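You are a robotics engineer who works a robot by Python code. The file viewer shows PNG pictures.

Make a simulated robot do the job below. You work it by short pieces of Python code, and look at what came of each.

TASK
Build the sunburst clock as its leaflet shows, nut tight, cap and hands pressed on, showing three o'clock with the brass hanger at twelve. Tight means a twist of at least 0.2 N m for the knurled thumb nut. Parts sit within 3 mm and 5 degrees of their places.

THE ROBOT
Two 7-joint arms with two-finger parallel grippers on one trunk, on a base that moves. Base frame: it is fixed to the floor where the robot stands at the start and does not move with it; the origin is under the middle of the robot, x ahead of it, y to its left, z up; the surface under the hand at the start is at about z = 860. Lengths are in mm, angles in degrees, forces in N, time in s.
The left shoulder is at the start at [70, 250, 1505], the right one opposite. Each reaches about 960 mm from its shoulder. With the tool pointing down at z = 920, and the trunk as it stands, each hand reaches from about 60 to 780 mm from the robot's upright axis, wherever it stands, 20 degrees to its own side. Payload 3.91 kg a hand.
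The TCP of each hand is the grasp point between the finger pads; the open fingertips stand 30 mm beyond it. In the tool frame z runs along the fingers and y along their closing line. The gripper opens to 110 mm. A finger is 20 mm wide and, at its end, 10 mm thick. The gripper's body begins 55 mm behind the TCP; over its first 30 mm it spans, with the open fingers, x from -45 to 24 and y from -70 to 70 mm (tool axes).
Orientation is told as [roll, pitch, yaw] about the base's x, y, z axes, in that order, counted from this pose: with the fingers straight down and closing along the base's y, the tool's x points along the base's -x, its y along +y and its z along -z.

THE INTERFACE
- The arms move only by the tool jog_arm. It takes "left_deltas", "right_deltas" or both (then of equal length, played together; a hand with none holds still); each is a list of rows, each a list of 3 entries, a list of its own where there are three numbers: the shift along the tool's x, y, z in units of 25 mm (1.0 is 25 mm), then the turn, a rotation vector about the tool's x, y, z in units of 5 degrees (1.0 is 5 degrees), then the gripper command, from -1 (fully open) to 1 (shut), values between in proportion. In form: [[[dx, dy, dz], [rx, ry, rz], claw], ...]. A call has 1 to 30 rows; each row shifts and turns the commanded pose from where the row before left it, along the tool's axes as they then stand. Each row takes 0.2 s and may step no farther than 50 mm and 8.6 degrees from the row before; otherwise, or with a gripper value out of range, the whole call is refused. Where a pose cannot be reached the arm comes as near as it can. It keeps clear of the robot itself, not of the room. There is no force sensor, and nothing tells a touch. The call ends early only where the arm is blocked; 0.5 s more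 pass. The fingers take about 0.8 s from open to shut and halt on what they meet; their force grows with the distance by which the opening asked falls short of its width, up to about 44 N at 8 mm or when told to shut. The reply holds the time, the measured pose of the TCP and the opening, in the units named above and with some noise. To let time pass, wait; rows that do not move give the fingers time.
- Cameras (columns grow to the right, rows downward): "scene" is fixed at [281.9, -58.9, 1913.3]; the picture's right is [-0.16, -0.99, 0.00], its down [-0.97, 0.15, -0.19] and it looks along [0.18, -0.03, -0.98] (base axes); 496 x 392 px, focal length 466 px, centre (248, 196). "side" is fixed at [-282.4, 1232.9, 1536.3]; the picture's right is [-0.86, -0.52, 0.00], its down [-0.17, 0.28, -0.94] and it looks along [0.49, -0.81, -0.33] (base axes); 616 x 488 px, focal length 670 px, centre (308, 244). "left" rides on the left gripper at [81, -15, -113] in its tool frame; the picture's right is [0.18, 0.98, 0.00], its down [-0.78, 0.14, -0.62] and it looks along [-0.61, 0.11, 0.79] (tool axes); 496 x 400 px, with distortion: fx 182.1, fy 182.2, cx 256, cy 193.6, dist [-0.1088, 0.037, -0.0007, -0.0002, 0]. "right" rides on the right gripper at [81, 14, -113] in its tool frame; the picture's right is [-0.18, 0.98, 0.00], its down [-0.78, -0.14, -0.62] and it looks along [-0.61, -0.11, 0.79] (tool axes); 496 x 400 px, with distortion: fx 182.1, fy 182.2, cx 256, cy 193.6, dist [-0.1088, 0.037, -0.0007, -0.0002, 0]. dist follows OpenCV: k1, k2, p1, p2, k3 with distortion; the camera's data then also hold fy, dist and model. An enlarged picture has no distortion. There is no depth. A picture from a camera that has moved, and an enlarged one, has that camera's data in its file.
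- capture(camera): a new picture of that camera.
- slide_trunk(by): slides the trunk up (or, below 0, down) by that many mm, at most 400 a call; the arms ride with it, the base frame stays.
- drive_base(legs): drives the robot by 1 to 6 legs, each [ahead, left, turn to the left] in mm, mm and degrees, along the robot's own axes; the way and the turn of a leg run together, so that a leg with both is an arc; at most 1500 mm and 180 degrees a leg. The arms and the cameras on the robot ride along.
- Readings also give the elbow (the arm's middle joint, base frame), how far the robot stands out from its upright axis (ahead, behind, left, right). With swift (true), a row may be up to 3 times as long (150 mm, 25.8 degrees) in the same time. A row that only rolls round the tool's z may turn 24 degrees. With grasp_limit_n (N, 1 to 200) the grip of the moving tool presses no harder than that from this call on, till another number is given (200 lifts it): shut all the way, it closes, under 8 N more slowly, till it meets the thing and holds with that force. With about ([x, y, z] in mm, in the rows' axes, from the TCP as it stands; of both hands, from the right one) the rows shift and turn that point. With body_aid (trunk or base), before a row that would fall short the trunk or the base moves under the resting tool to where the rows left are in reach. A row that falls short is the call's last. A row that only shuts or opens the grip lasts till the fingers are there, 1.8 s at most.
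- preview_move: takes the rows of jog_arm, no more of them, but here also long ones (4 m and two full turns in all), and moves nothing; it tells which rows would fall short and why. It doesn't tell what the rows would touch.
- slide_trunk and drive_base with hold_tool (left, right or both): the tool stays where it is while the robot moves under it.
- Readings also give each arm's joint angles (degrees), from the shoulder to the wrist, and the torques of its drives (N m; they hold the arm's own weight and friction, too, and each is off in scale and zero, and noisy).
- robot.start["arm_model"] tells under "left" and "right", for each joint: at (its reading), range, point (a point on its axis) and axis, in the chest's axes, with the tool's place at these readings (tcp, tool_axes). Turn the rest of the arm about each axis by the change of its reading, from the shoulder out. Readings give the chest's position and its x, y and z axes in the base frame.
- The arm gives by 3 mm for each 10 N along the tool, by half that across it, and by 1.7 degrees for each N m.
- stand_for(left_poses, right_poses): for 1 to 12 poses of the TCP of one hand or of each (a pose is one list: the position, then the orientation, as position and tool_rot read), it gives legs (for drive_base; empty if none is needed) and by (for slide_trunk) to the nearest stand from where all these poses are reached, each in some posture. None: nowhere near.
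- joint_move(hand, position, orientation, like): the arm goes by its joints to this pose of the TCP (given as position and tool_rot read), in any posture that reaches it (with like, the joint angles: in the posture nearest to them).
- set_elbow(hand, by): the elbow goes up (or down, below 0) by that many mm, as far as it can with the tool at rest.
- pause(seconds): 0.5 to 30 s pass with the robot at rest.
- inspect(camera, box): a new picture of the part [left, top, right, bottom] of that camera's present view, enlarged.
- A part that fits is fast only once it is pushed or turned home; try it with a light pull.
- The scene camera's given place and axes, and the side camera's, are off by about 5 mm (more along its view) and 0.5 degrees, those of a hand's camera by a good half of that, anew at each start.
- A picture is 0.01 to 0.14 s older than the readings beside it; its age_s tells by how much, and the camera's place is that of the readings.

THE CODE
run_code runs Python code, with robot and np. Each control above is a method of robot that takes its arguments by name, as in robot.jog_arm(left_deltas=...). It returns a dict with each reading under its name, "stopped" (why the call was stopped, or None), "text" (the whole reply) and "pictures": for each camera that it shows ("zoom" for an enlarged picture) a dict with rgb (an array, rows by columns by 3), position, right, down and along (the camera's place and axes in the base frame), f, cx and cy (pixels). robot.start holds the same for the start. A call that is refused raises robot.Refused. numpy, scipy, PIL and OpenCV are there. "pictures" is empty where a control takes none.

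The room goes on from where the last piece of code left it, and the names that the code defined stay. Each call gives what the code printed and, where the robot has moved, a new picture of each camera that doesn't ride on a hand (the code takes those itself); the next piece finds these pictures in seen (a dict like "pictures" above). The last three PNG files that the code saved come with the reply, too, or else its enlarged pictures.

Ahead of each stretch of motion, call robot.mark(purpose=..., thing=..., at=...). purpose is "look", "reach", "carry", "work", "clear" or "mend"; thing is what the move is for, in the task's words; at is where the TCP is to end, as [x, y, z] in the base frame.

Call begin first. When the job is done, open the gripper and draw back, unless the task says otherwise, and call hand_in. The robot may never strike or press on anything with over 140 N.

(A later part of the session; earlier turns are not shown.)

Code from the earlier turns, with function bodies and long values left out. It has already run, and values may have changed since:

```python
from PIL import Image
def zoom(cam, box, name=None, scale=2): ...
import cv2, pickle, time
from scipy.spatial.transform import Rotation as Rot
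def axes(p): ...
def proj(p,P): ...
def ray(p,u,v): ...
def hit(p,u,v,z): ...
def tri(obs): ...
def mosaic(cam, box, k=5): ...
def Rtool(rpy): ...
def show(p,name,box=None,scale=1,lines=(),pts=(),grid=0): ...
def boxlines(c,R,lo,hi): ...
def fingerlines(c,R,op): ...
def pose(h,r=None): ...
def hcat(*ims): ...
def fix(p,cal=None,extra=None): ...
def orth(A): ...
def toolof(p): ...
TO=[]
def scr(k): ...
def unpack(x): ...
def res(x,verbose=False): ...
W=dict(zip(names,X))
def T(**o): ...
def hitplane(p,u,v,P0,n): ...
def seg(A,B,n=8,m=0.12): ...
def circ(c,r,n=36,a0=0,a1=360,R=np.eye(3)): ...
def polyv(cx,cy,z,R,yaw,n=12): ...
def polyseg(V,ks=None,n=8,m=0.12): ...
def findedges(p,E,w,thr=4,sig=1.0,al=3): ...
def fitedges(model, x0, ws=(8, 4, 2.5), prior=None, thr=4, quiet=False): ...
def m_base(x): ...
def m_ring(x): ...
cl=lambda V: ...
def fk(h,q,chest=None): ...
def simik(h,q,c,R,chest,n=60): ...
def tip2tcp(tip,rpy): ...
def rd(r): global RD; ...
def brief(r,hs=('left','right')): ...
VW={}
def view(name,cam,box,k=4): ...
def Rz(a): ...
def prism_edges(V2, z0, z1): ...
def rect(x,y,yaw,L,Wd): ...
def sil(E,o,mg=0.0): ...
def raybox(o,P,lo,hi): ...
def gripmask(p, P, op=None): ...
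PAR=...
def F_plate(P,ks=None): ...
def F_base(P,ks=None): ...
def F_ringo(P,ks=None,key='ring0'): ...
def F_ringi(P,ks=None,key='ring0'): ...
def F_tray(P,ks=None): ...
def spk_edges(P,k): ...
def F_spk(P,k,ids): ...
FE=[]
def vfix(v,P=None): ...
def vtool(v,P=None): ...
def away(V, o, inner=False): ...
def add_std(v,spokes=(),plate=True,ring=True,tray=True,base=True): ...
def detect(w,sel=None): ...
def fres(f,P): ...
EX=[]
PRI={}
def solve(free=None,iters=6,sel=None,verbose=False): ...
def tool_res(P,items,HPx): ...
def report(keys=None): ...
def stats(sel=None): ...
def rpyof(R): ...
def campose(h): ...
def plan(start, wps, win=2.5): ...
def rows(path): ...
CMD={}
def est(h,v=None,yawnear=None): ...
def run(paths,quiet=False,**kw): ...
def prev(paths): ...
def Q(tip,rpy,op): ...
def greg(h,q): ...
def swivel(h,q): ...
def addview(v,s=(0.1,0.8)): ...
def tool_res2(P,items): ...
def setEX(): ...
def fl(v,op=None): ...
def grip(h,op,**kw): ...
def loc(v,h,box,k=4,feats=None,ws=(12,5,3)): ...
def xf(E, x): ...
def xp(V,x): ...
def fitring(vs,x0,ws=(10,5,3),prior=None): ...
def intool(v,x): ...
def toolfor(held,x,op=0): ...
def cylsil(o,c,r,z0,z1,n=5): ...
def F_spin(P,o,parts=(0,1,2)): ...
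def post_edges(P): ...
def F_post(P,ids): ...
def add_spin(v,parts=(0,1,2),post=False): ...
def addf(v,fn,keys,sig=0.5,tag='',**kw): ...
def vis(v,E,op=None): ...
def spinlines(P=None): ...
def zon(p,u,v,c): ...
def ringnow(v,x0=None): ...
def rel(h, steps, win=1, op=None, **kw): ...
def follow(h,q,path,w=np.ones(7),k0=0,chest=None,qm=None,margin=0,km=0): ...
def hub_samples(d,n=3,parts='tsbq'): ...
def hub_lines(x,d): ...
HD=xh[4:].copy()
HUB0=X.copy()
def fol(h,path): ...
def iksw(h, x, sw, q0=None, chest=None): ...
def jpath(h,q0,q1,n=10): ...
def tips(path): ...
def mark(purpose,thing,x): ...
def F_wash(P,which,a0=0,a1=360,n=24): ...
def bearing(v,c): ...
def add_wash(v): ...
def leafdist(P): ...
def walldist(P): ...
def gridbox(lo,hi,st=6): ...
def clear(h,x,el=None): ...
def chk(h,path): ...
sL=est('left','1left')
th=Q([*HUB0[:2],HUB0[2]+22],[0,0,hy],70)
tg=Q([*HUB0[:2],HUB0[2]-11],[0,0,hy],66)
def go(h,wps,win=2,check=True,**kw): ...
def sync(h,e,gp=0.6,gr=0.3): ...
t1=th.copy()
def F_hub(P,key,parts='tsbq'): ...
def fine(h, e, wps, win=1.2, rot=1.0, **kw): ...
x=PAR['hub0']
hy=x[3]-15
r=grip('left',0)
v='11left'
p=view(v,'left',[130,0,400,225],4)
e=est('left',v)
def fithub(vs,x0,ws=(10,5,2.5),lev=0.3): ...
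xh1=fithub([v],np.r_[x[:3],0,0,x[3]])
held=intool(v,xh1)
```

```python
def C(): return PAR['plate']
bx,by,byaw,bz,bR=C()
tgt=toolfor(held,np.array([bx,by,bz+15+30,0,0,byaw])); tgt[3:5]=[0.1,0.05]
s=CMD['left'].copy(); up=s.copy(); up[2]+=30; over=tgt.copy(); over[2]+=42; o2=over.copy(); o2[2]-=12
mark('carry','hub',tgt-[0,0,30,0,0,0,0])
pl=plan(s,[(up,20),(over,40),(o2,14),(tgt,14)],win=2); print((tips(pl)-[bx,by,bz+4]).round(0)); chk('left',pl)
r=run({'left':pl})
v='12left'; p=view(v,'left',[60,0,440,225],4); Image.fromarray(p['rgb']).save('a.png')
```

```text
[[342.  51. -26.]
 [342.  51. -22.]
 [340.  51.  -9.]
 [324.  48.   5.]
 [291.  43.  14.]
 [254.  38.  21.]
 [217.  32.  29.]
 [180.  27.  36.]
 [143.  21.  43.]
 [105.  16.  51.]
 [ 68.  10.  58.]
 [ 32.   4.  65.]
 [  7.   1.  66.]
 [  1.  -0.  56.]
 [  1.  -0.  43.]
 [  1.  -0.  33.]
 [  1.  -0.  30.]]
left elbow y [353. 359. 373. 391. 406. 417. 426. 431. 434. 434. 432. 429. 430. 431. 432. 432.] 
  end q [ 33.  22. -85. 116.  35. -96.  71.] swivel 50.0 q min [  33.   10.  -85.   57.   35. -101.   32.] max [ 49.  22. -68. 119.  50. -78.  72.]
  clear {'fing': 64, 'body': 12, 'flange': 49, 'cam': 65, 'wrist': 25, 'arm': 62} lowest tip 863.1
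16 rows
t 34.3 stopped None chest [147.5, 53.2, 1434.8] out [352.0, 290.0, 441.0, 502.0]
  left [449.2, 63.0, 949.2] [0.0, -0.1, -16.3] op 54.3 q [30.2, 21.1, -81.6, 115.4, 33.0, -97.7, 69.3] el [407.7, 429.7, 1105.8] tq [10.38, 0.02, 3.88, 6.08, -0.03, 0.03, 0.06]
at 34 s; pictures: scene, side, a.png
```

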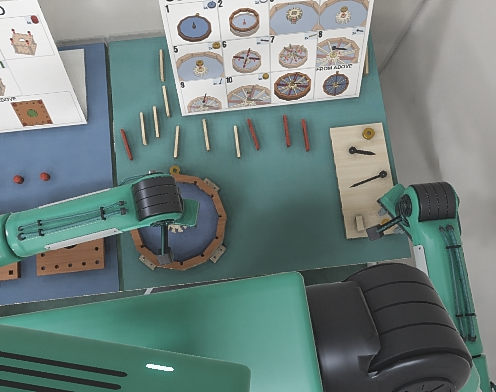

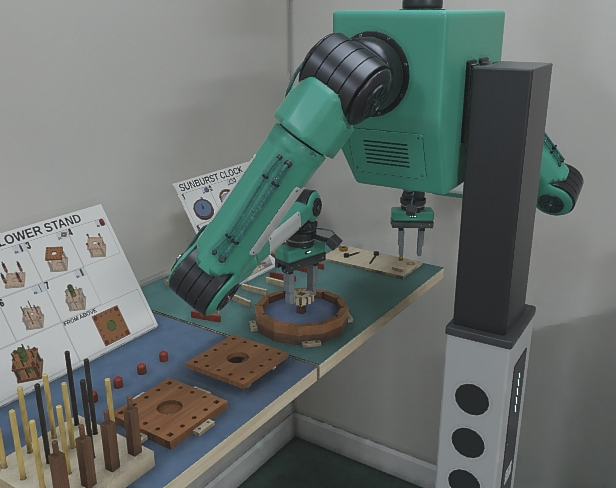

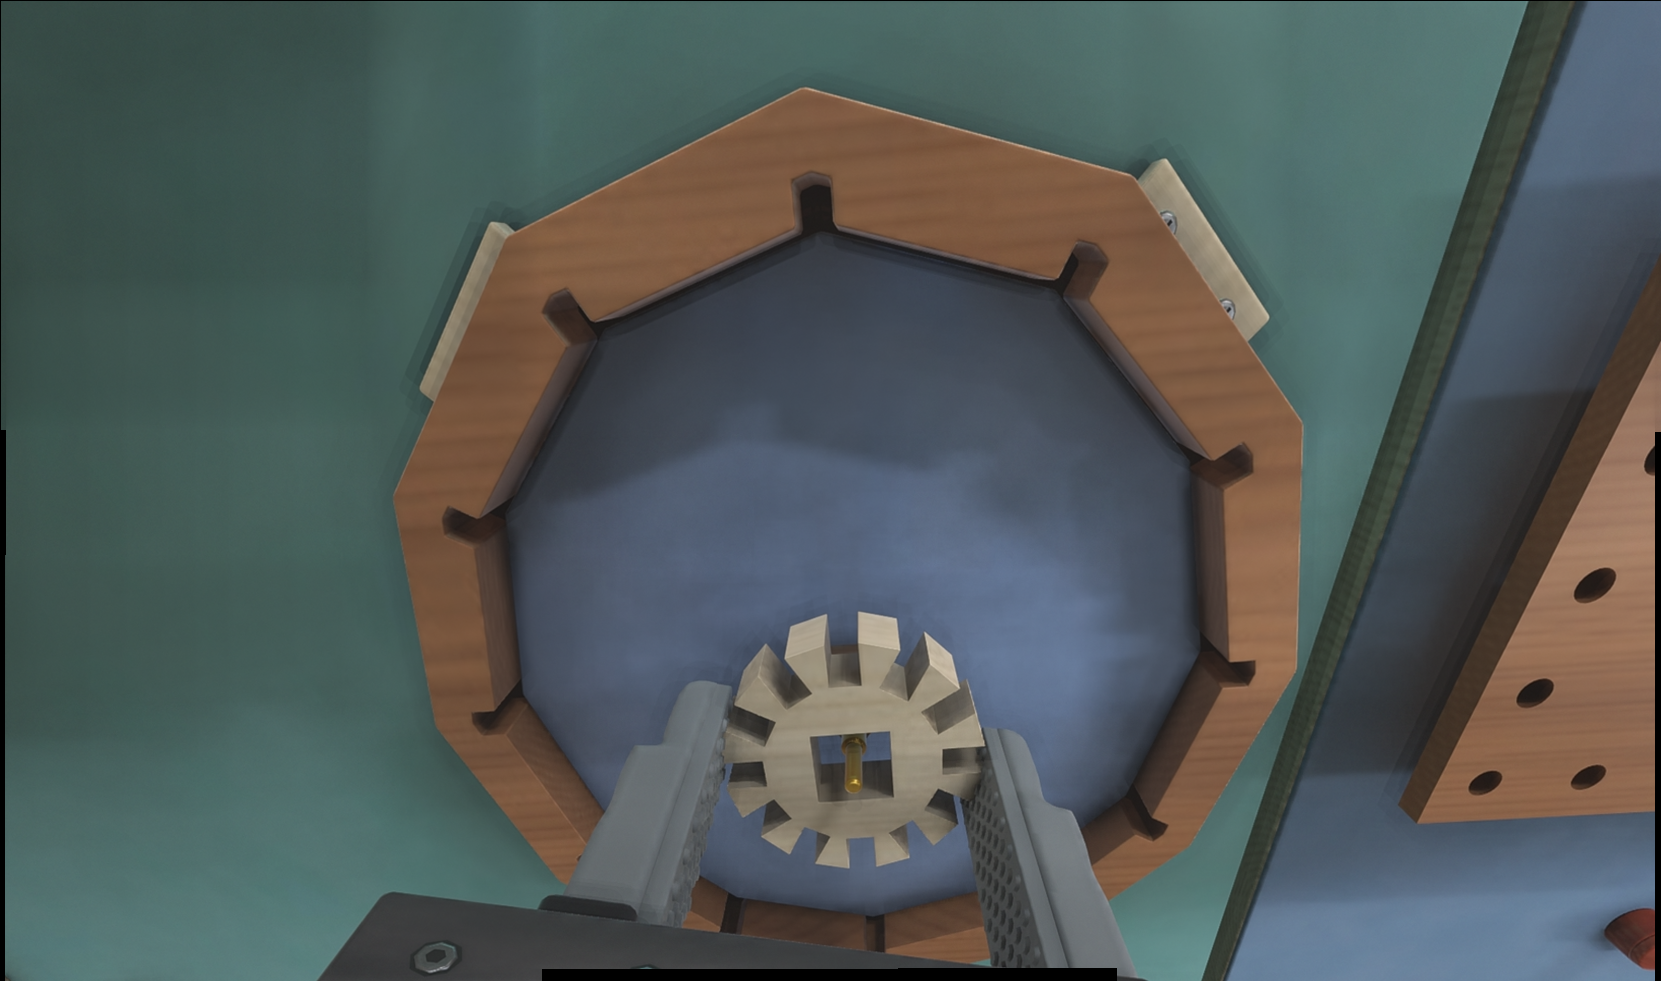

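```python
def add_ring(v,inner=True):
    o=vfix(v)['position']
    ks=away(polyv(*PAR['ring'][[0,1,3,4,2]]),o); addf(v,lambda P,ks=ks:F_ringo(P,ks,'ring'),['ring'],tag='ringo')
    ks=away(polyv(*PAR['ring'][[0,1,3,5,2]]),o,True)
    if ks and inner: addf(v,lambda P,ks=ks:F_ringi(P,ks,'ring'),['ring'],tag='ringi')
def locclock(v,h,box=None,k=4,extra=None,new=True):
    if new: view(v,h,box or [100,0,410,225],k)
    addview(v); add_ring(v)
    for w in(22,8,3): detect(w,lambda f:f['v']==v); solve(['d'+v],4)
    if extra:
        extra(v)
        for w in(4,2.5): detect(w,lambda f:f['v']==v); solve(['d'+v],4)
    e=est(h,v); print(v,'est',e,'sd',solve.sd['d'+v]); stats(lambda f:f['v']==v); return e
e=locclock(v,'left',new=False)
view(v+'s','side',[275,280,335,325],6)
c,R=vtool(v); x0=np.r_[c+R@held[0],Rot.from_matrix(R@held[1]).as_euler('xyz',degrees=True)]
xh=fithub([v],x0,(5,2.5)); print('hand',x0,xh,C(),CMD['left'])
a=show(vfix(v),None,[540,580,860,880],2.5,hub_lines(xh,PAR['hd'])+[cl(circ(np.r_[C()[:2],C()[3]+53.3],1.65,20)[:,:3])]); b=show(vfix(v+'s'),None,None,1.5,hub_lines(xh,PAR['hd'])+[np.array(e_[:2]) for e_ in post_edges(PAR)]); Image.fromarray(hcat(a,b)).save('a.png')
```

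```text
12left est [449.61  62.43 949.72   0.04  -0.13 -16.34   0.  ] sd [0.04 0.06 0.04 0.07 0.08 0.04]
12left [('ringo', 66, 0.15)]
n [149] of [150] mad px 0.13
hand [449.1   62.68 931.07  -0.11  -0.08  -1.72] [449.15  62.66 930.99  -0.02  -0.01  -1.71] [448.77  62.89  -2.21 885.12  89.12] [449.3   62.6  948.76   0.1    0.05 -16.83   0.  ]
at 34 s; pictures: a.png
```

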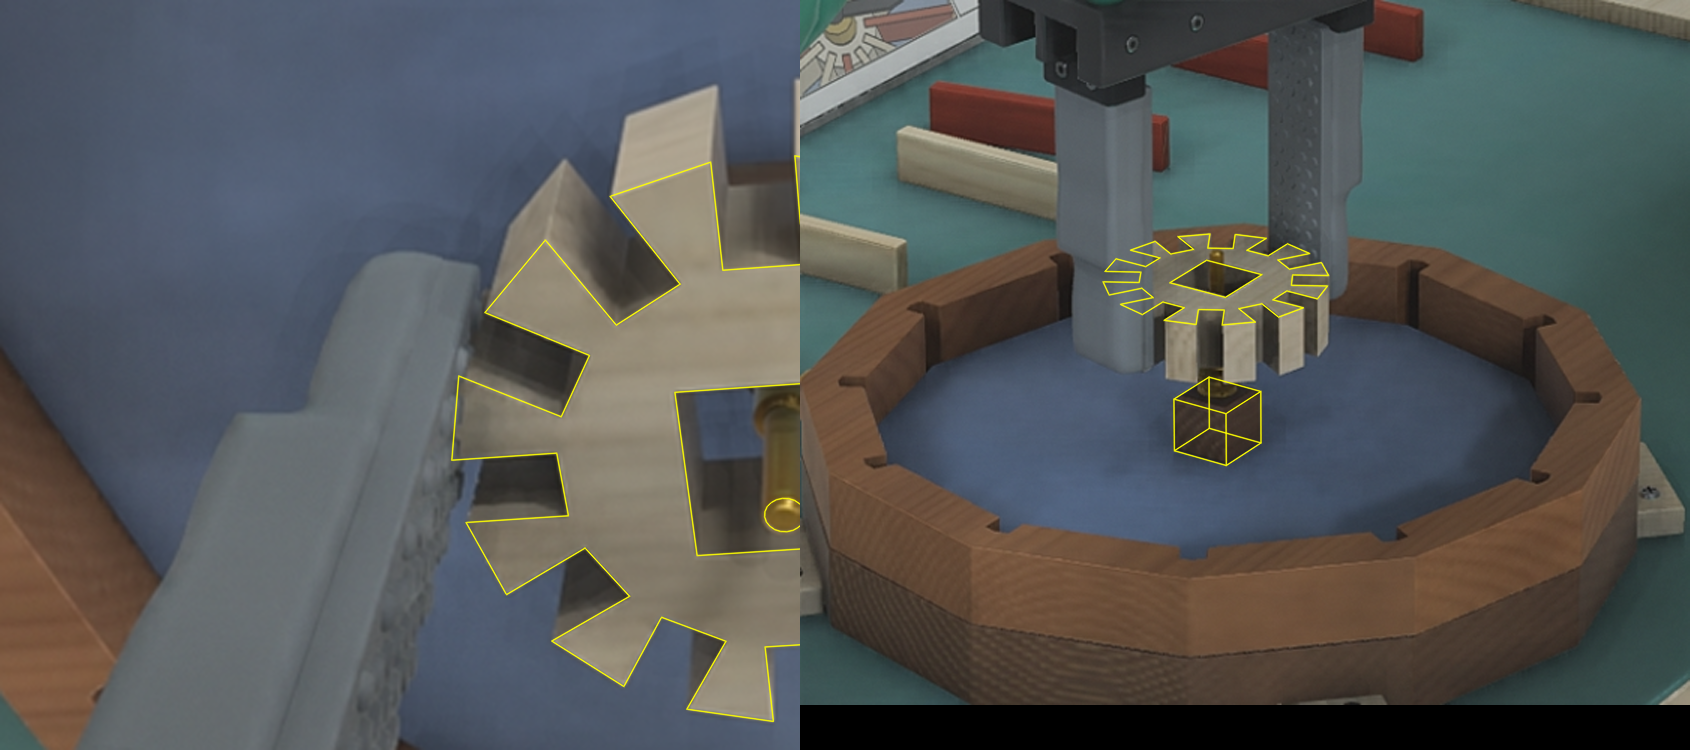

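```python
held=intool(v,xh); bx,by,byaw,bz,bR=C()
t1=toolfor(held,np.array([bx,by,bz+15+19,0,0,-2.1])); t2=toolfor(held,np.array([bx,by,bz+15+12,0,0,-2.1])); t1[3:5]=t2[3:5]=e[3:5]
r=fine('left',e,[(t1,8),(t2,3.5)],win=1)
v='13left'; e=locclock(v,'left')
c,R=vtool(v); x0=np.r_[c+R@held[0],Rot.from_matrix(R@held[1]).as_euler('xyz',degrees=True)]
xh=fithub([v],x0,(5,2.5)); print('hand',x0,xh,C(),CMD['left'])
p=vfix(v); q=proj(p,xh[:3])[0]; a=show(p,None,[q[0]-170,q[1]-150,q[0]+170,q[1]+150],2.5); b=view('tmp','side',[275,280,335,325],6)['rgb']; Image.fromarray(hcat(a,b)).save('a.png')
```

```text
5 rows
t 35.4 stopped None chest [145.5, 54.8, 1433.5] out [351.0, 290.0, 444.0, 502.0]
  left [447.9, 63.9, 934.2] [-0.1, -0.2, -16.8] op 54.3 q [30.2, 21.6, -82.9, 113.8, 32.5, -95.1, 68.7] el [409.7, 433.9, 1108.2] tq [8.85, 0.88, 2.72, 3.87, -0.11, -0.45, 0.07]
13left est [448.71  64.27 934.61  -0.1   -0.23 -16.83   0.  ] sd [0.04 0.06 0.04 0.05 0.06 0.03]
13left [('ringo', 64, 0.16)]
n [148] of [150] mad px 0.11
hand [448.27  64.45 915.88  -0.18  -0.07  -2.2 ] [448.28  64.46 915.88  -0.19  -0.04  -2.19] [448.77  62.89  -2.21 885.12  89.12] [448.92  62.83 929.89   0.1    0.05 -17.22   0.  ]
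at 35 s; pictures: scene, side, a.png
```

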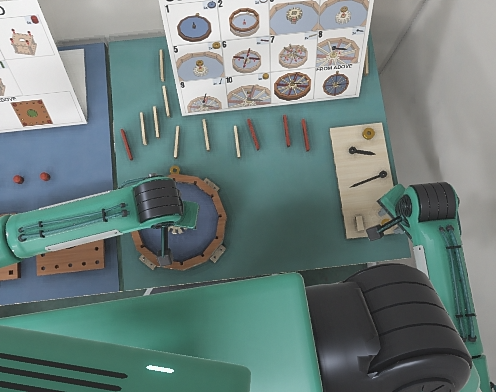

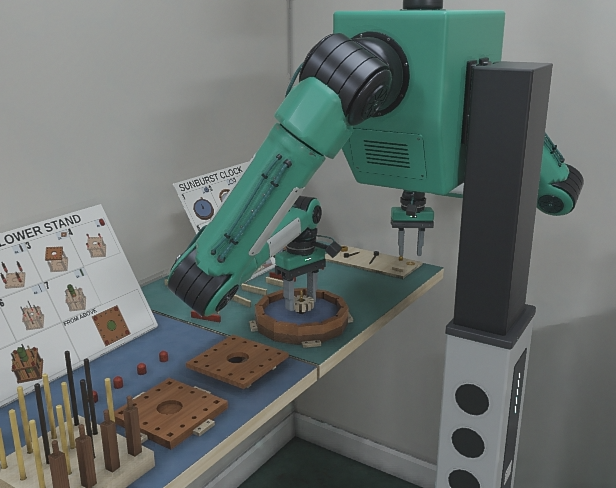

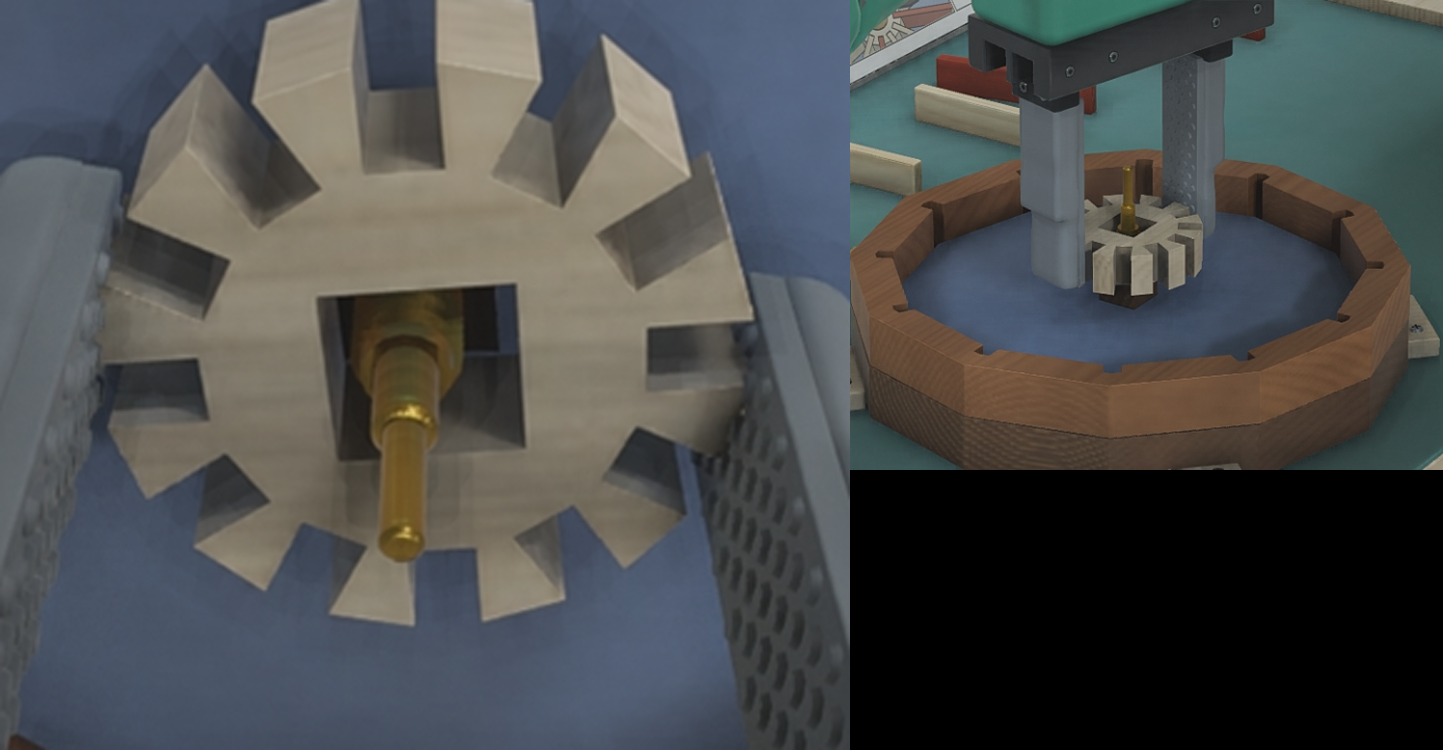

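```python
def hubnow(v,side=True):
    e=locclock(v,'left')
    c,R=vtool(v); x0=np.r_[c+R@held[0],Rot.from_matrix(R@held[1]).as_euler('xyz',degrees=True)]
    xh=fithub([v],x0,(5,2.5)); print('hub',xh,'target',C(),'\n cmd',CMD['left'],'e-cmd',e-CMD['left'])
    p=vfix(v); q=proj(p,xh[:3])[0]; a=show(p,None,[q[0]-170,q[1]-150,q[0]+170,q[1]+150],2.5); b=view('tmp','side',[275,280,335,325],6)['rgb']; Image.fromarray(hcat(a,b)).save('a.png')
    return e,xh
r=rel('left',[([0.1,-0.3,2.5],3),([0.4,-1.4,2.3],0.8)],win=0.5)
e,xh=hubnow('14left')
```

```text
3 rows
t 36.5 stopped None chest [147.0, 53.8, 1433.2] out [352.0, 290.0, 441.0, 502.0]
  left [449.1, 61.7, 931.9] [0.0, 0.0, -16.8] op 54.3 q [30.2, 21.2, -83.0, 113.3, 32.5, -95.2, 68.7] el [408.4, 429.8, 1103.1] tq [10.43, -0.46, 3.77, 6.22, -0.24, 0.04, 0.14]
14left est [449.8   62.53 932.52   0.06  -0.03 -16.85   0.  ] sd [0.04 0.05 0.04 0.05 0.06 0.03]
14left [('ringo', 64, 0.16)]
n [148] of [150] mad px 0.12
hub [449.36  62.78 913.73   0.02   0.06  -2.2 ] target [448.77  62.89  -2.21 885.12  89.12] 
 cmd [449.32  61.43 932.19   0.1    0.05 -17.22   0.  ] e-cmd [ 0.48  1.1   0.33 -0.04 -0.08  0.37  0.  ]
at 36 s; pictures: scene, side, a.png
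```

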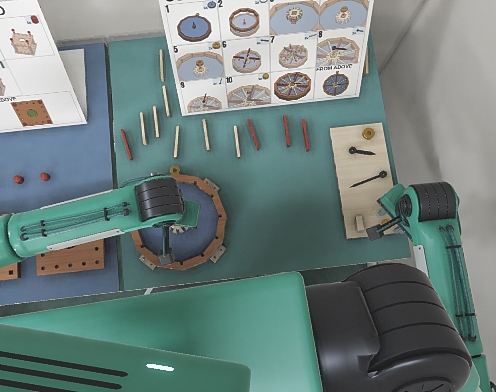

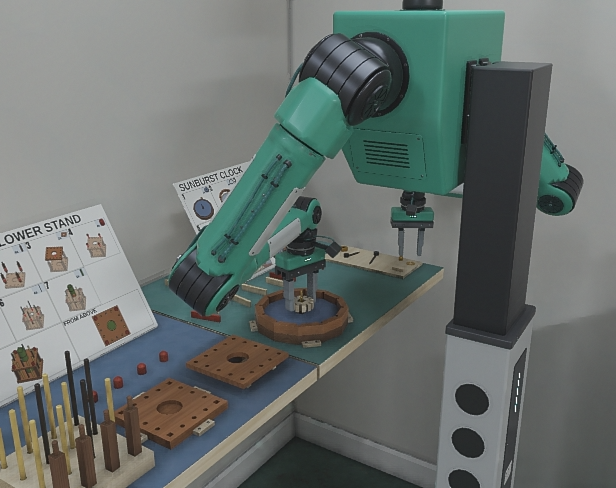

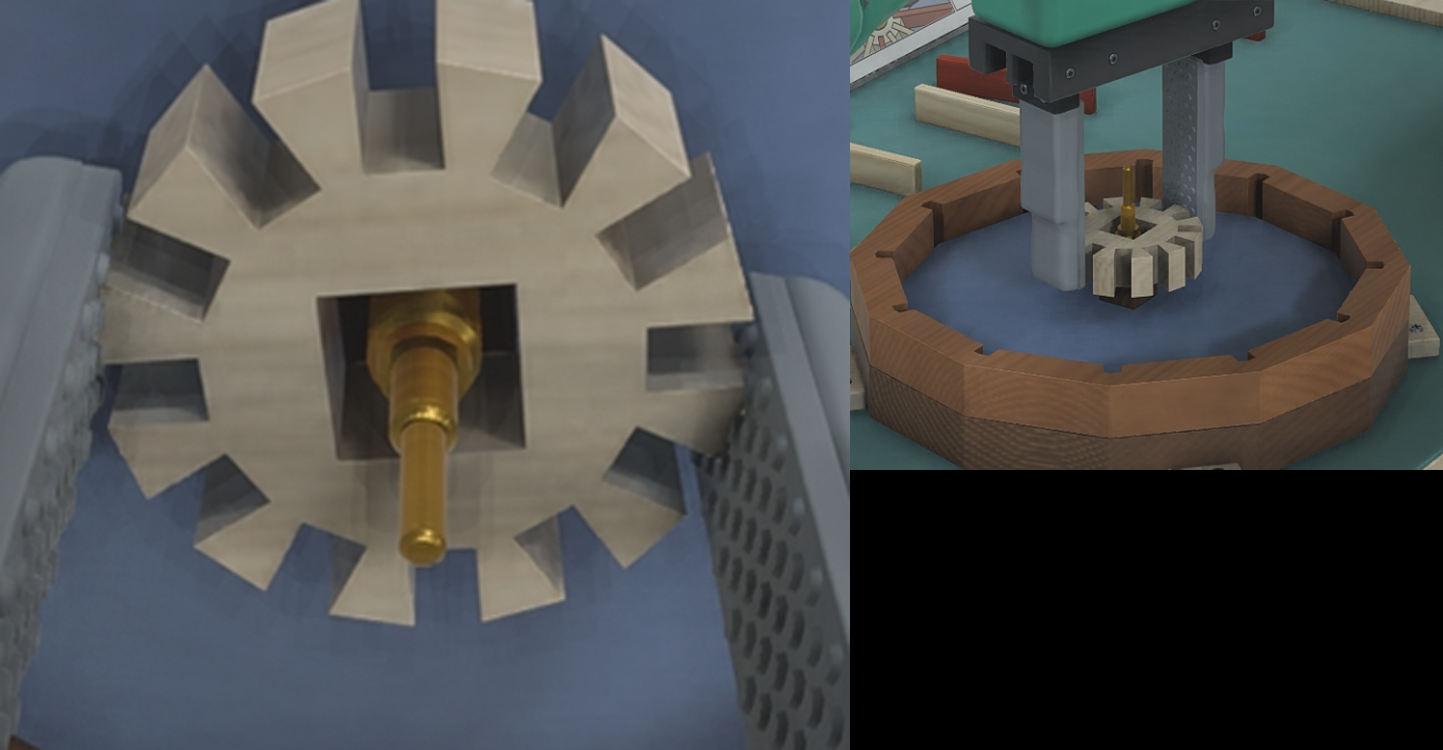

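```python
r=rel('left',[([-0.35,0.05,-2],3),([-0.35,0.05,-14.3],5)],win=0.8)
e,xh=hubnow('15left')
```

```text
4 rows
t 37.5 stopped None chest [147.0, 53.8, 1433.3] out [352.0, 290.0, 440.0, 502.0]
  left [449.0, 63.2, 919.5] [0.0, 0.0, -16.9] op 54.3 q [29.6, 21.1, -83.4, 111.7, 31.7, -93.6, 68.1] el [402.0, 436.2, 1105.1] tq [9.23, 0.09, 2.88, 6.12, 0.25, -0.17, 0.12]
15left est [449.43  62.6  919.8    0.08  -0.1  -16.85   0.  ] sd [0.04 0.05 0.04 0.04 0.05 0.03]
15left [('ringo', 62, 0.16)]
n [143] of [150] mad px 0.1
hub [448.95  62.85 901.1    0.01  -0.03  -2.22] target [448.77  62.89  -2.21 885.12  89.12] 
 cmd [448.97  61.48 917.89   0.1    0.05 -17.22   0.  ] e-cmd [ 0.46  1.12  1.91 -0.02 -0.15  0.37  0.  ]
at 37 s; pictures: scene, side, a.png
```

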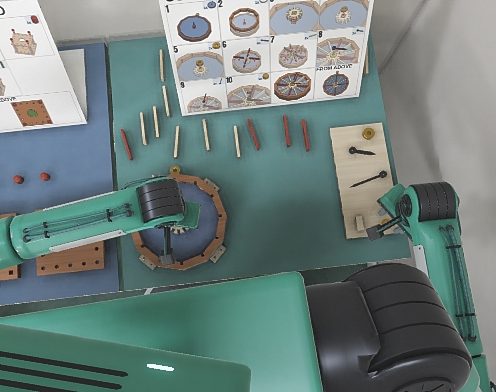

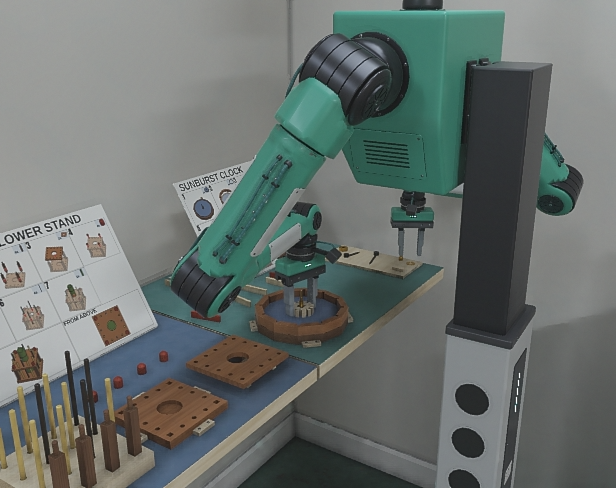

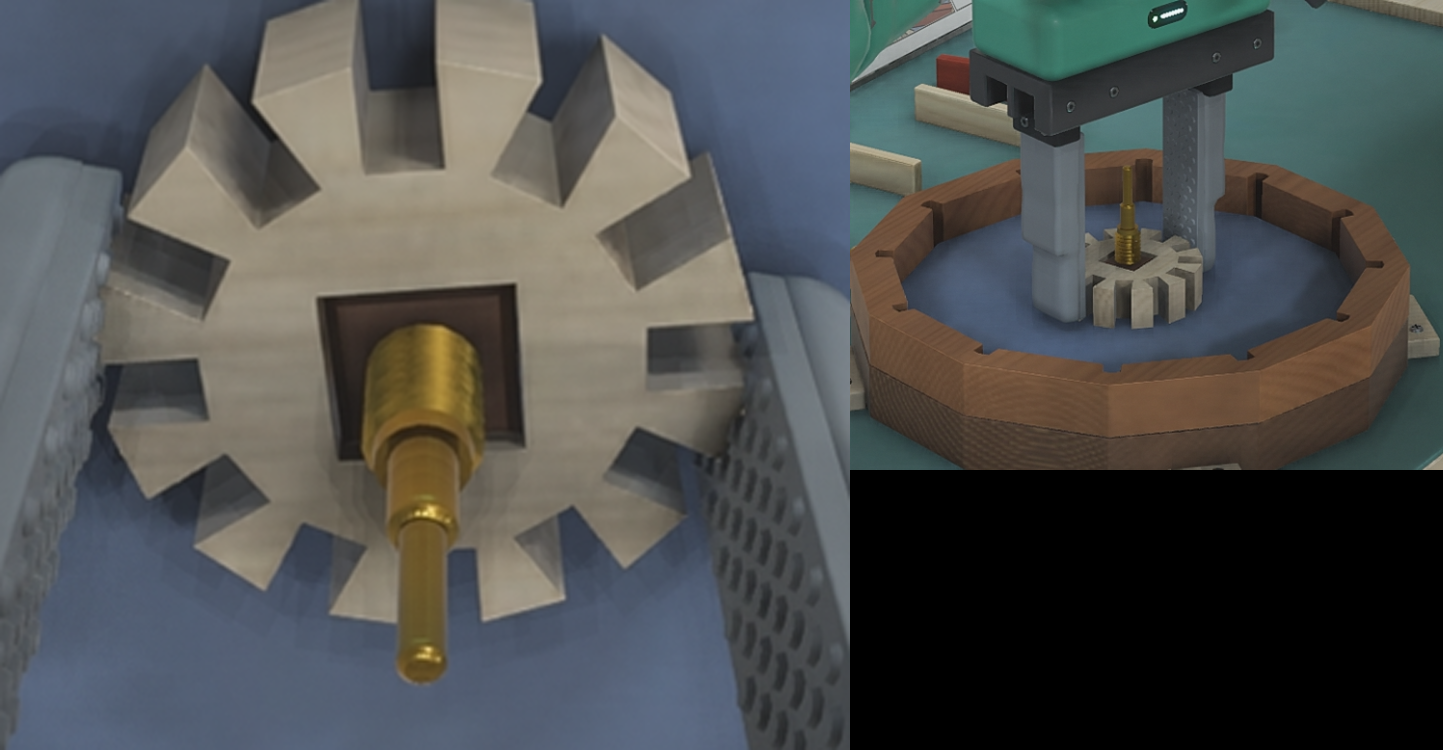

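```python
mark('work','hub',CMD['left'])
r=rel('left',[([0,0.3,-2],2)],win=0.5)
e,xh=hubnow('16left')
```

```text
2 rows
t 38.0 stopped None chest [146.5, 53.9, 1433.4] out [352.0, 290.0, 440.0, 502.0]
  left [448.9, 63.2, 919.5] [0.0, 0.0, -16.9] op 54.3 q [29.5, 21.1, -83.3, 111.6, 31.7, -93.6, 68.0] el [402.0, 436.2, 1105.1] tq [8.11, 0.59, 2.5, 3.23, -0.01, 0.23, 0.07]
16left est [449.27  62.64 919.78   0.09  -0.08 -16.86   0.  ] sd [0.04 0.05 0.04 0.04 0.05 0.03]
16left [('ringo', 62, 0.15)]
n [144] of [150] mad px 0.13
hub [448.76  62.91 901.12  -0.    -0.04  -2.23] target [448.77  62.89  -2.21 885.12  89.12] 
 cmd [448.97  61.78 915.89   0.1    0.05 -17.22   0.  ] e-cmd [ 0.3   0.87  3.89 -0.01 -0.13  0.36  0.  ]
at 38 s; pictures: scene, side, a.png
```

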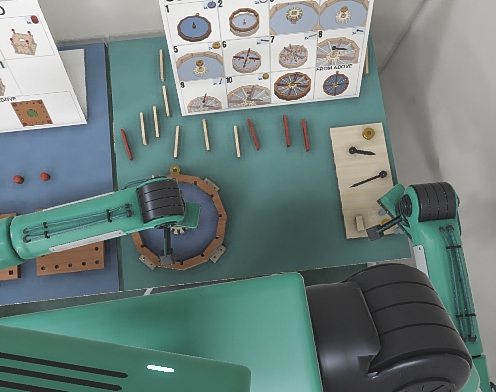

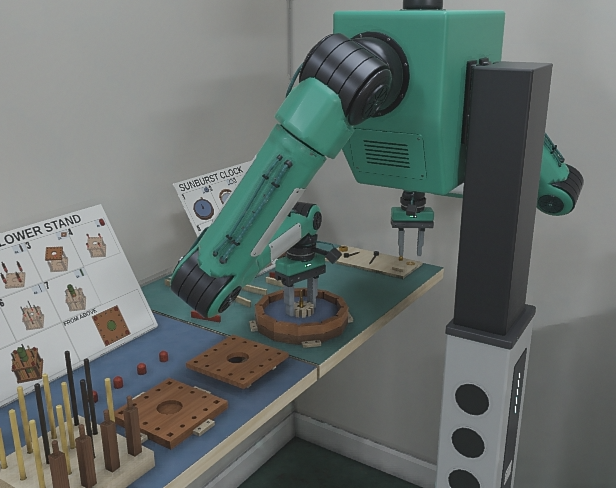

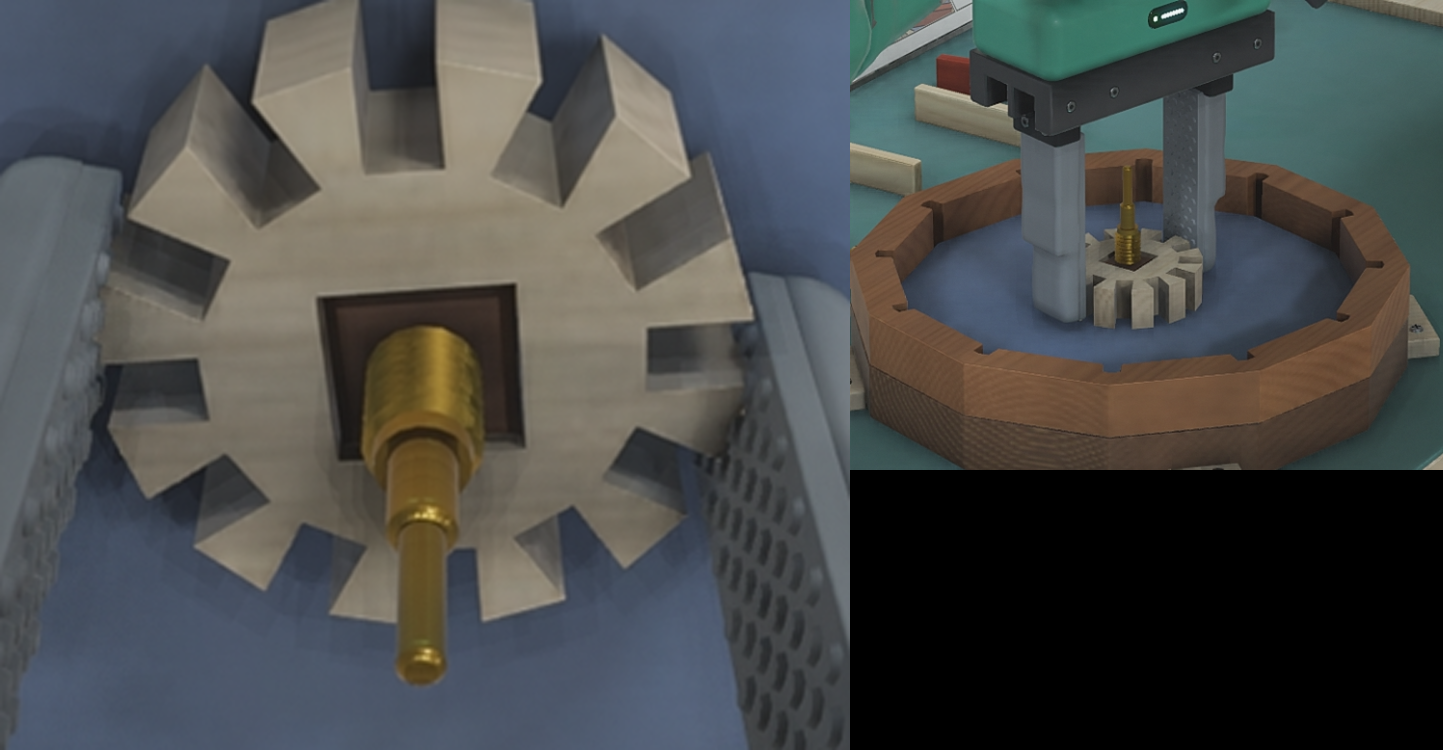

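```python
PAR['hub']=np.r_[xh[:3],xh[5]]
mark('clear','hub',CMD['left']+[0,0,35,0,0,0,0])
r=rel('left',[([0,0,2.5,0,0,0,62],3,None,2)],win=0.5,quiet=True)
CMD['left'][:3]+=[0.4,0.6,0.6]
s=CMD['left'].copy(); up=s.copy(); up[2]+=30; up[6]=68
x=PAR['R1']; t=Q([x[0],x[1],874+22],[0,0,x[2]],22); m=(up+t)/2; m[2]=up[2]; m[6]=60
mark('reach','red ray',t-[0,0,32,0,0,0,0])
pl=plan(s,[(up,18),(m,38),(t,38)],win=2); print(np.c_[tips(pl)-[bx,by,0],pl[:,5:]].round(0)); chk('left',pl)
r=run({'left':pl})
v='17left'; p=view(v,'left',[100,0,400,225],4); Image.fromarray(p['rgb']).save('a.png')
p=view('17scene','scene',[122,160,240,280],6); p2=view('17side','side',[245,275,360,352],6); Image.fromarray(hcat(p['rgb'],p2['rgb'])).save('b.png')
```

```text
[[  1.  -0. 889. -17.  62.]
 [  1.  -0. 893. -17.  63.]
 [  1.  -0. 905. -17.  65.]
 [ 13.   5. 916. -16.  66.]
 [ 39.  19. 919. -12.  65.]
 [ 72.  35. 919.  -7.  62.]
 [104.  51. 916.  -3.  56.]
 [136.  67. 911.   2.  46.]
 [168.  82. 903.   6.  34.]
 [191.  94. 898.   9.  25.]
 [198.  98. 896.  10.  22.]]
left elbow y [430. 430. 435. 445. 455. 462. 466. 468. 467. 466.] 
  end q [ 36.  26. -66.  94.  44. -88.  68.] swivel 57.0 q min [ 30.  21. -83.  94.  32. -96.  68.] max [ 36.  27. -66. 114.  44. -88.  69.]
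  clear {'fing': 92, 'body': 86, 'flange': 119, 'cam': 177, 'wrist': 126, 'arm': 144} lowest tip 889.0
10 rows
t 41.4 stopped None chest [148.2, 54.4, 1433.4] out [554.0, 290.0, 495.0, 502.0]
  left [646.2, 161.7, 924.5] [-0.1, 0.0, 10.5] op 22.3 q [36.1, 26.8, -65.9, 94.5, 43.4, -87.8, 68.6] el [435.4, 468.7, 1143.5] tq [15.16, 2.5, 5.03, 5.4, -0.13, 0.03, 0.11]
at 41 s; pictures: scene, side, a.png, b.png
```

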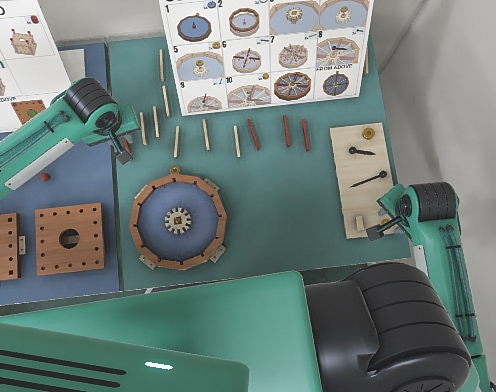

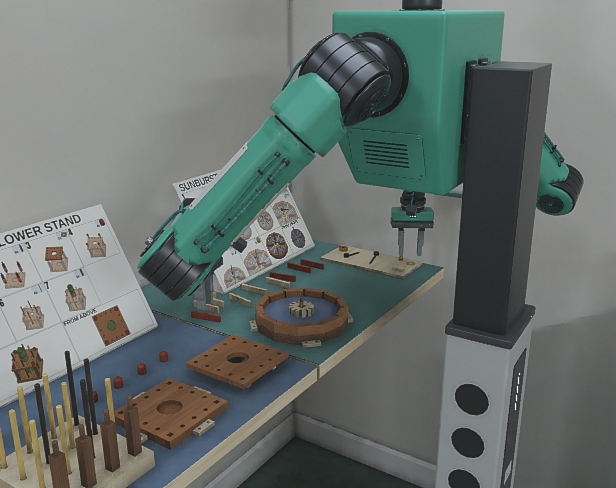

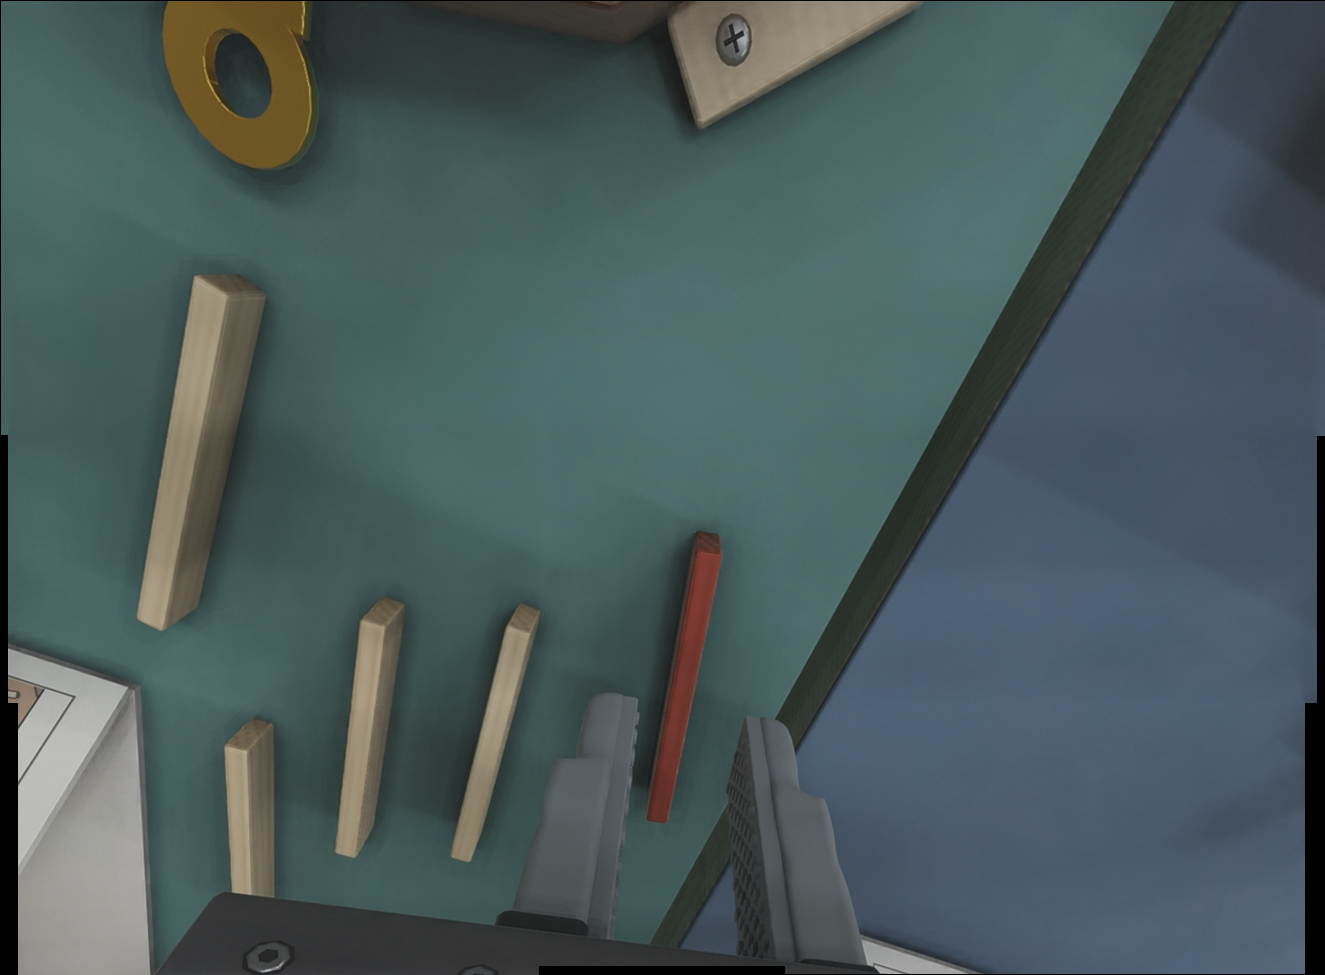

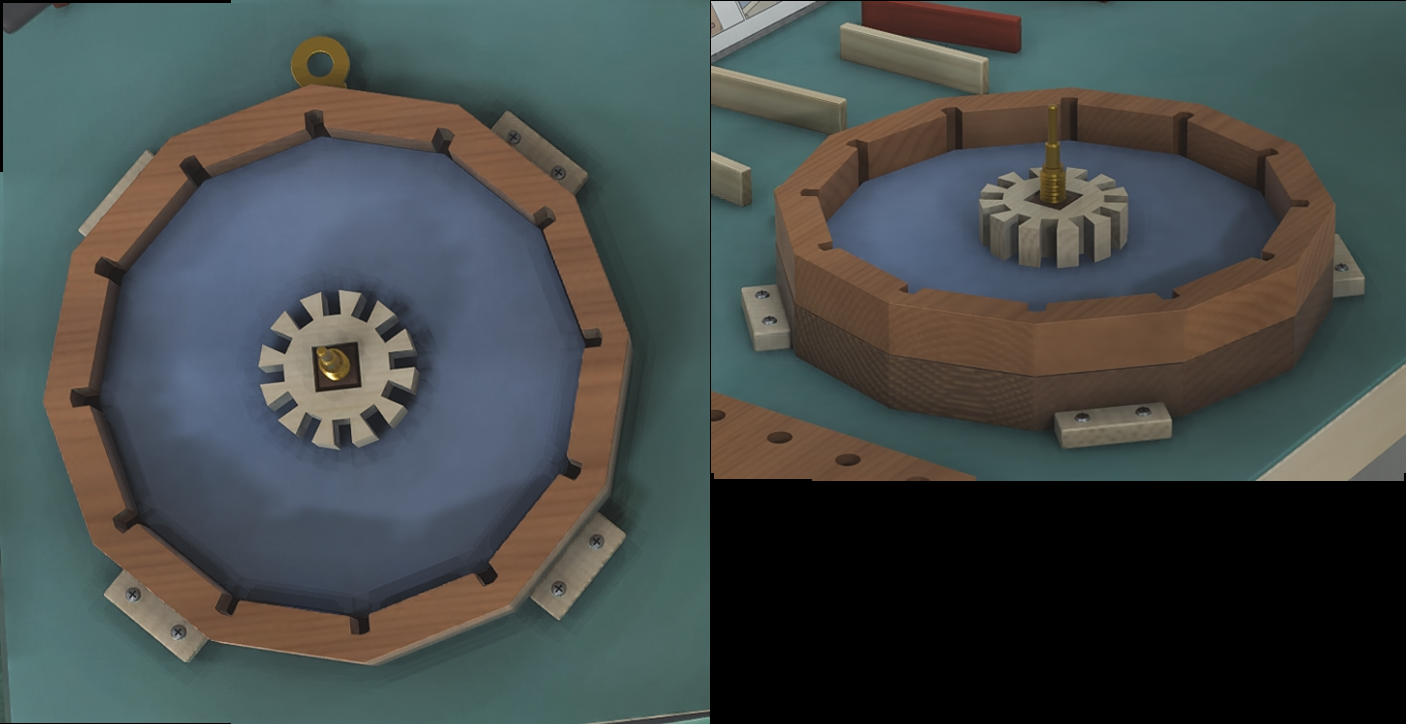

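```python
for u in('9scene','17scene','9side','17side'): print(u,VW[u]['cx'],VW[u]['cy'])
for u in('17scene','17side'):
    print(u,fitring([u],np.r_[PAR['ring'][[0,1,3]],0,0,PAR['ring'][2]],(4,2.5),prior=lambda x:(x[2:5]-[PAR['ring'][3],0,0])*50), 'was',fitring(['9'+u[2:]],np.r_[PAR['ring'][[0,1,3]],0,0,PAR['ring'][2]],(4,2.5),prior=lambda x:(x[2:5]-[PAR['ring'][3],0,0])*50))
def patchshift(a,b,P,r=14):
    pa,pb=vfix(a),vfix(b); qa,qb=proj(pa,P)[0],proj(pb,P)[0]
    A=cv2.getRectSubPix(cv2.cvtColor(pa['rgb'],cv2.COLOR_RGB2GRAY).astype(np.float32),(2*r,2*r),tuple(qa-0.5)); B=cv2.getRectSubPix(cv2.cvtColor(pb['rgb'],cv2.COLOR_RGB2GRAY).astype(np.float32),(2*r,2*r),tuple(qb-0.5))
    M=np.eye(2,3,dtype=np.float32); cv2.findTransformECC(A,B,M,cv2.MOTION_TRANSLATION,(3,60,1e-5),None,1); return M[:,2]
for n in('s8','s7','s5','s1b','hanger'): print(n,patchshift('9scene','17scene',W[n]+[0,1.2,0],14 if n!='hanger' else 22))
print(patchshift('9scene','17scene',[bx,by,925],12))
```

```text
9scene 758.3451892227552 219.73826339842128
17scene 758.3451892227552 219.73826339842128
9side 382.96346381396245 -173.86250030185212
17side 382.96346381396245 -173.86250030185212
n [96] of [96] mad px 0.4
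n [96] of [96] mad px 0.37
17scene [448.79  62.43 900.94   0.    -0.    -2.05] was [448.4   62.81 900.94   0.    -0.    -2.03]
n [96] of [96] mad px 0.18
n [96] of [96] mad px 0.18
17side [448.73  62.56 900.94  -0.06  -0.    -2.12] was [448.35  62.92 900.94  -0.06  -0.    -2.1 ]
s8 [ 0.04 -0.05]
s7 [ 0.   -0.02]
s5 [ 0.01 -0.01]
s1b [ 0.31 -0.35]
hanger [ 0.83 -1.14]
Traceback (most recent call last):
  File "code52", line 10, in <module>
    print(patchshift('9scene','17scene',[bx,by,925],12))
          ~~~~~~~~~~^^^^^^^^^^^^^^^^^^^^^^^^^^^^^^^^^^^
  File "code52", line 8, in patchshift
    M=np.eye(2,3,dtype=np.float32); cv2.findTransformECC(A,B,M,cv2.MOTION_TRANSLATION,(3,60,1e-5),None,1); return M[:,2]
                                    ~~~~~~~~~~~~~~~~~~~~^^^^^^^^^^^^^^^^^^^^^^^^^^^^^^^^^^^^^^^^^^^^^^^^^
cv2.error: OpenCV(4.12.0) /io/opencv/modules/video/src/ecc.cpp:589: error: (-7:Iterations do not converge) The algorithm stopped before its convergence. The correlation is going to be minimized. Images may be uncorrelated or non-overlapped in function 'findTransformECC'
at 41 s; pictures: none, as the robot has not moved
```

```python
ALLFE=list(FE); OLDPAR={k:v.copy() for k,v in PAR.items()}
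FE.clear(); EX.clear()
sh=np.array([0.39,-0.37]); PAR['ring'][:2]+=sh; PAR['plate'][:2]+=sh; PAR['hub'][:2]+=sh
PRI.clear()
def clockfix(tag,free=('ring','hub','plate'),views=('scene','side')):
    vs=[]
    for c in views:
        u=tag+c
        if u not in VW: view(u,c,{'scene':[122,160,240,280],'side':[245,275,360,352]}[c],6)
        vs.append(u); add_ring(u); addf(u,lambda P:F_hub(P,'hub','tsb'),['hub'],sig=0.8,tag='hub'); add_spin(u,(1,2) if c=='side' else (2,))
    PRI['plate']=(PAR['plate'].copy(),np.array([0.4,0.4,1e-3,1e-3,1e-3])); PRI['ring']=(PAR['ring'].copy(),np.array([2,2,2,.2,1e-3,1e-3])); PRI['hub']=(PAR['hub'].copy(),np.array([2,2,.2,3]))
    for w in(4,2.5): detect(w,lambda f:f['v'] in vs); solve(list(free),4,sel=lambda f:f['v'] in vs)
    report(free)
clockfix('17')
e=est('right','9right'); w=PAR['washer']; ztray=PAR['tray'][3]
mark('reach','washer',[w[0],w[1],ztray+30])
r=fine('right',e,[(Q([w[0],w[1],ztray+8],[0.05,0.05,-60],35),12),(Q([w[0],w[1],ztray+0.2],[0.05,0.05,-60],34),4)],win=1)
def loctray(v,box=[150,0,420,225],extra=None,ws=(14,6,3)):
    view(v,'right',box,4); addview(v); add_std(v,plate=False,ring=False)
    if extra: extra(v)
    for w in ws: detect(w,lambda f:f['v']==v); solve(['d'+v],4)
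    e=est('right',v); print(v,'est',e,'sd',solve.sd['d'+v],'\n e-cmd',e-CMD['right']); stats(lambda f:f['v']==v); return e
e=loctray('18right',extra=add_wash); c,R=vtool('18right'); print('washer in tool',R.T@(PAR['washer'][:3]-c))
p=vfix('18right'); q=proj(p,PAR['washer'][:3])[0]; a=show(p,None,[q[0]-170,q[1]-130,q[0]+170,q[1]+130],2.5,[cl(circ(w[:3],w[3])[:,:3])]); b=view('tmp','side',[385,240,430,280],6)['rgb']; Image.fromarray(hcat(a,b)).save('a.png')
```

```text
ring [448.81  62.47  -2.1  900.93 105.61  89.86]  sd [0.02 0.02 0.08 0.03 0.   0.  ]
hub [449.    62.49 901.06  -2.29]  sd [0.03 0.03 0.04 0.07]
plate [449.21  62.41  -2.21 885.12  89.12]  sd [0.05 0.06 0.   0.   0.  ]
5 rows
t 42.9 stopped None chest [148.3, 54.3, 1433.0] out [554.0, 290.0, 495.0, 499.0]
  right [374.0, -395.1, 899.0] [0.0, 0.1, -60.0] op 34.3 q [-38.0, 23.8, 18.5, 118.6, 29.8, -85.4, 56.6] el [6.2, -364.0, 1133.5] tq [-4.77, 4.71, 3.92, 4.66, 0.2, -0.1, 0.07]
18right est [ 375.43 -393.6   898.14    0.02    0.06  -60.05   34.  ] sd [0.09 0.1  0.03 0.06 0.07 0.06] 
 e-cmd [ 0.11 -0.24  1.91 -0.    0.05 -0.05  0.  ]
18right [('tray', 10, 0.03), ('wo', 24, 0.07), ('wi', 10, 0.05)]
washer in tool [ 0.27  0.09 30.49]
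at 43 s; pictures: scene, side, a.png
```

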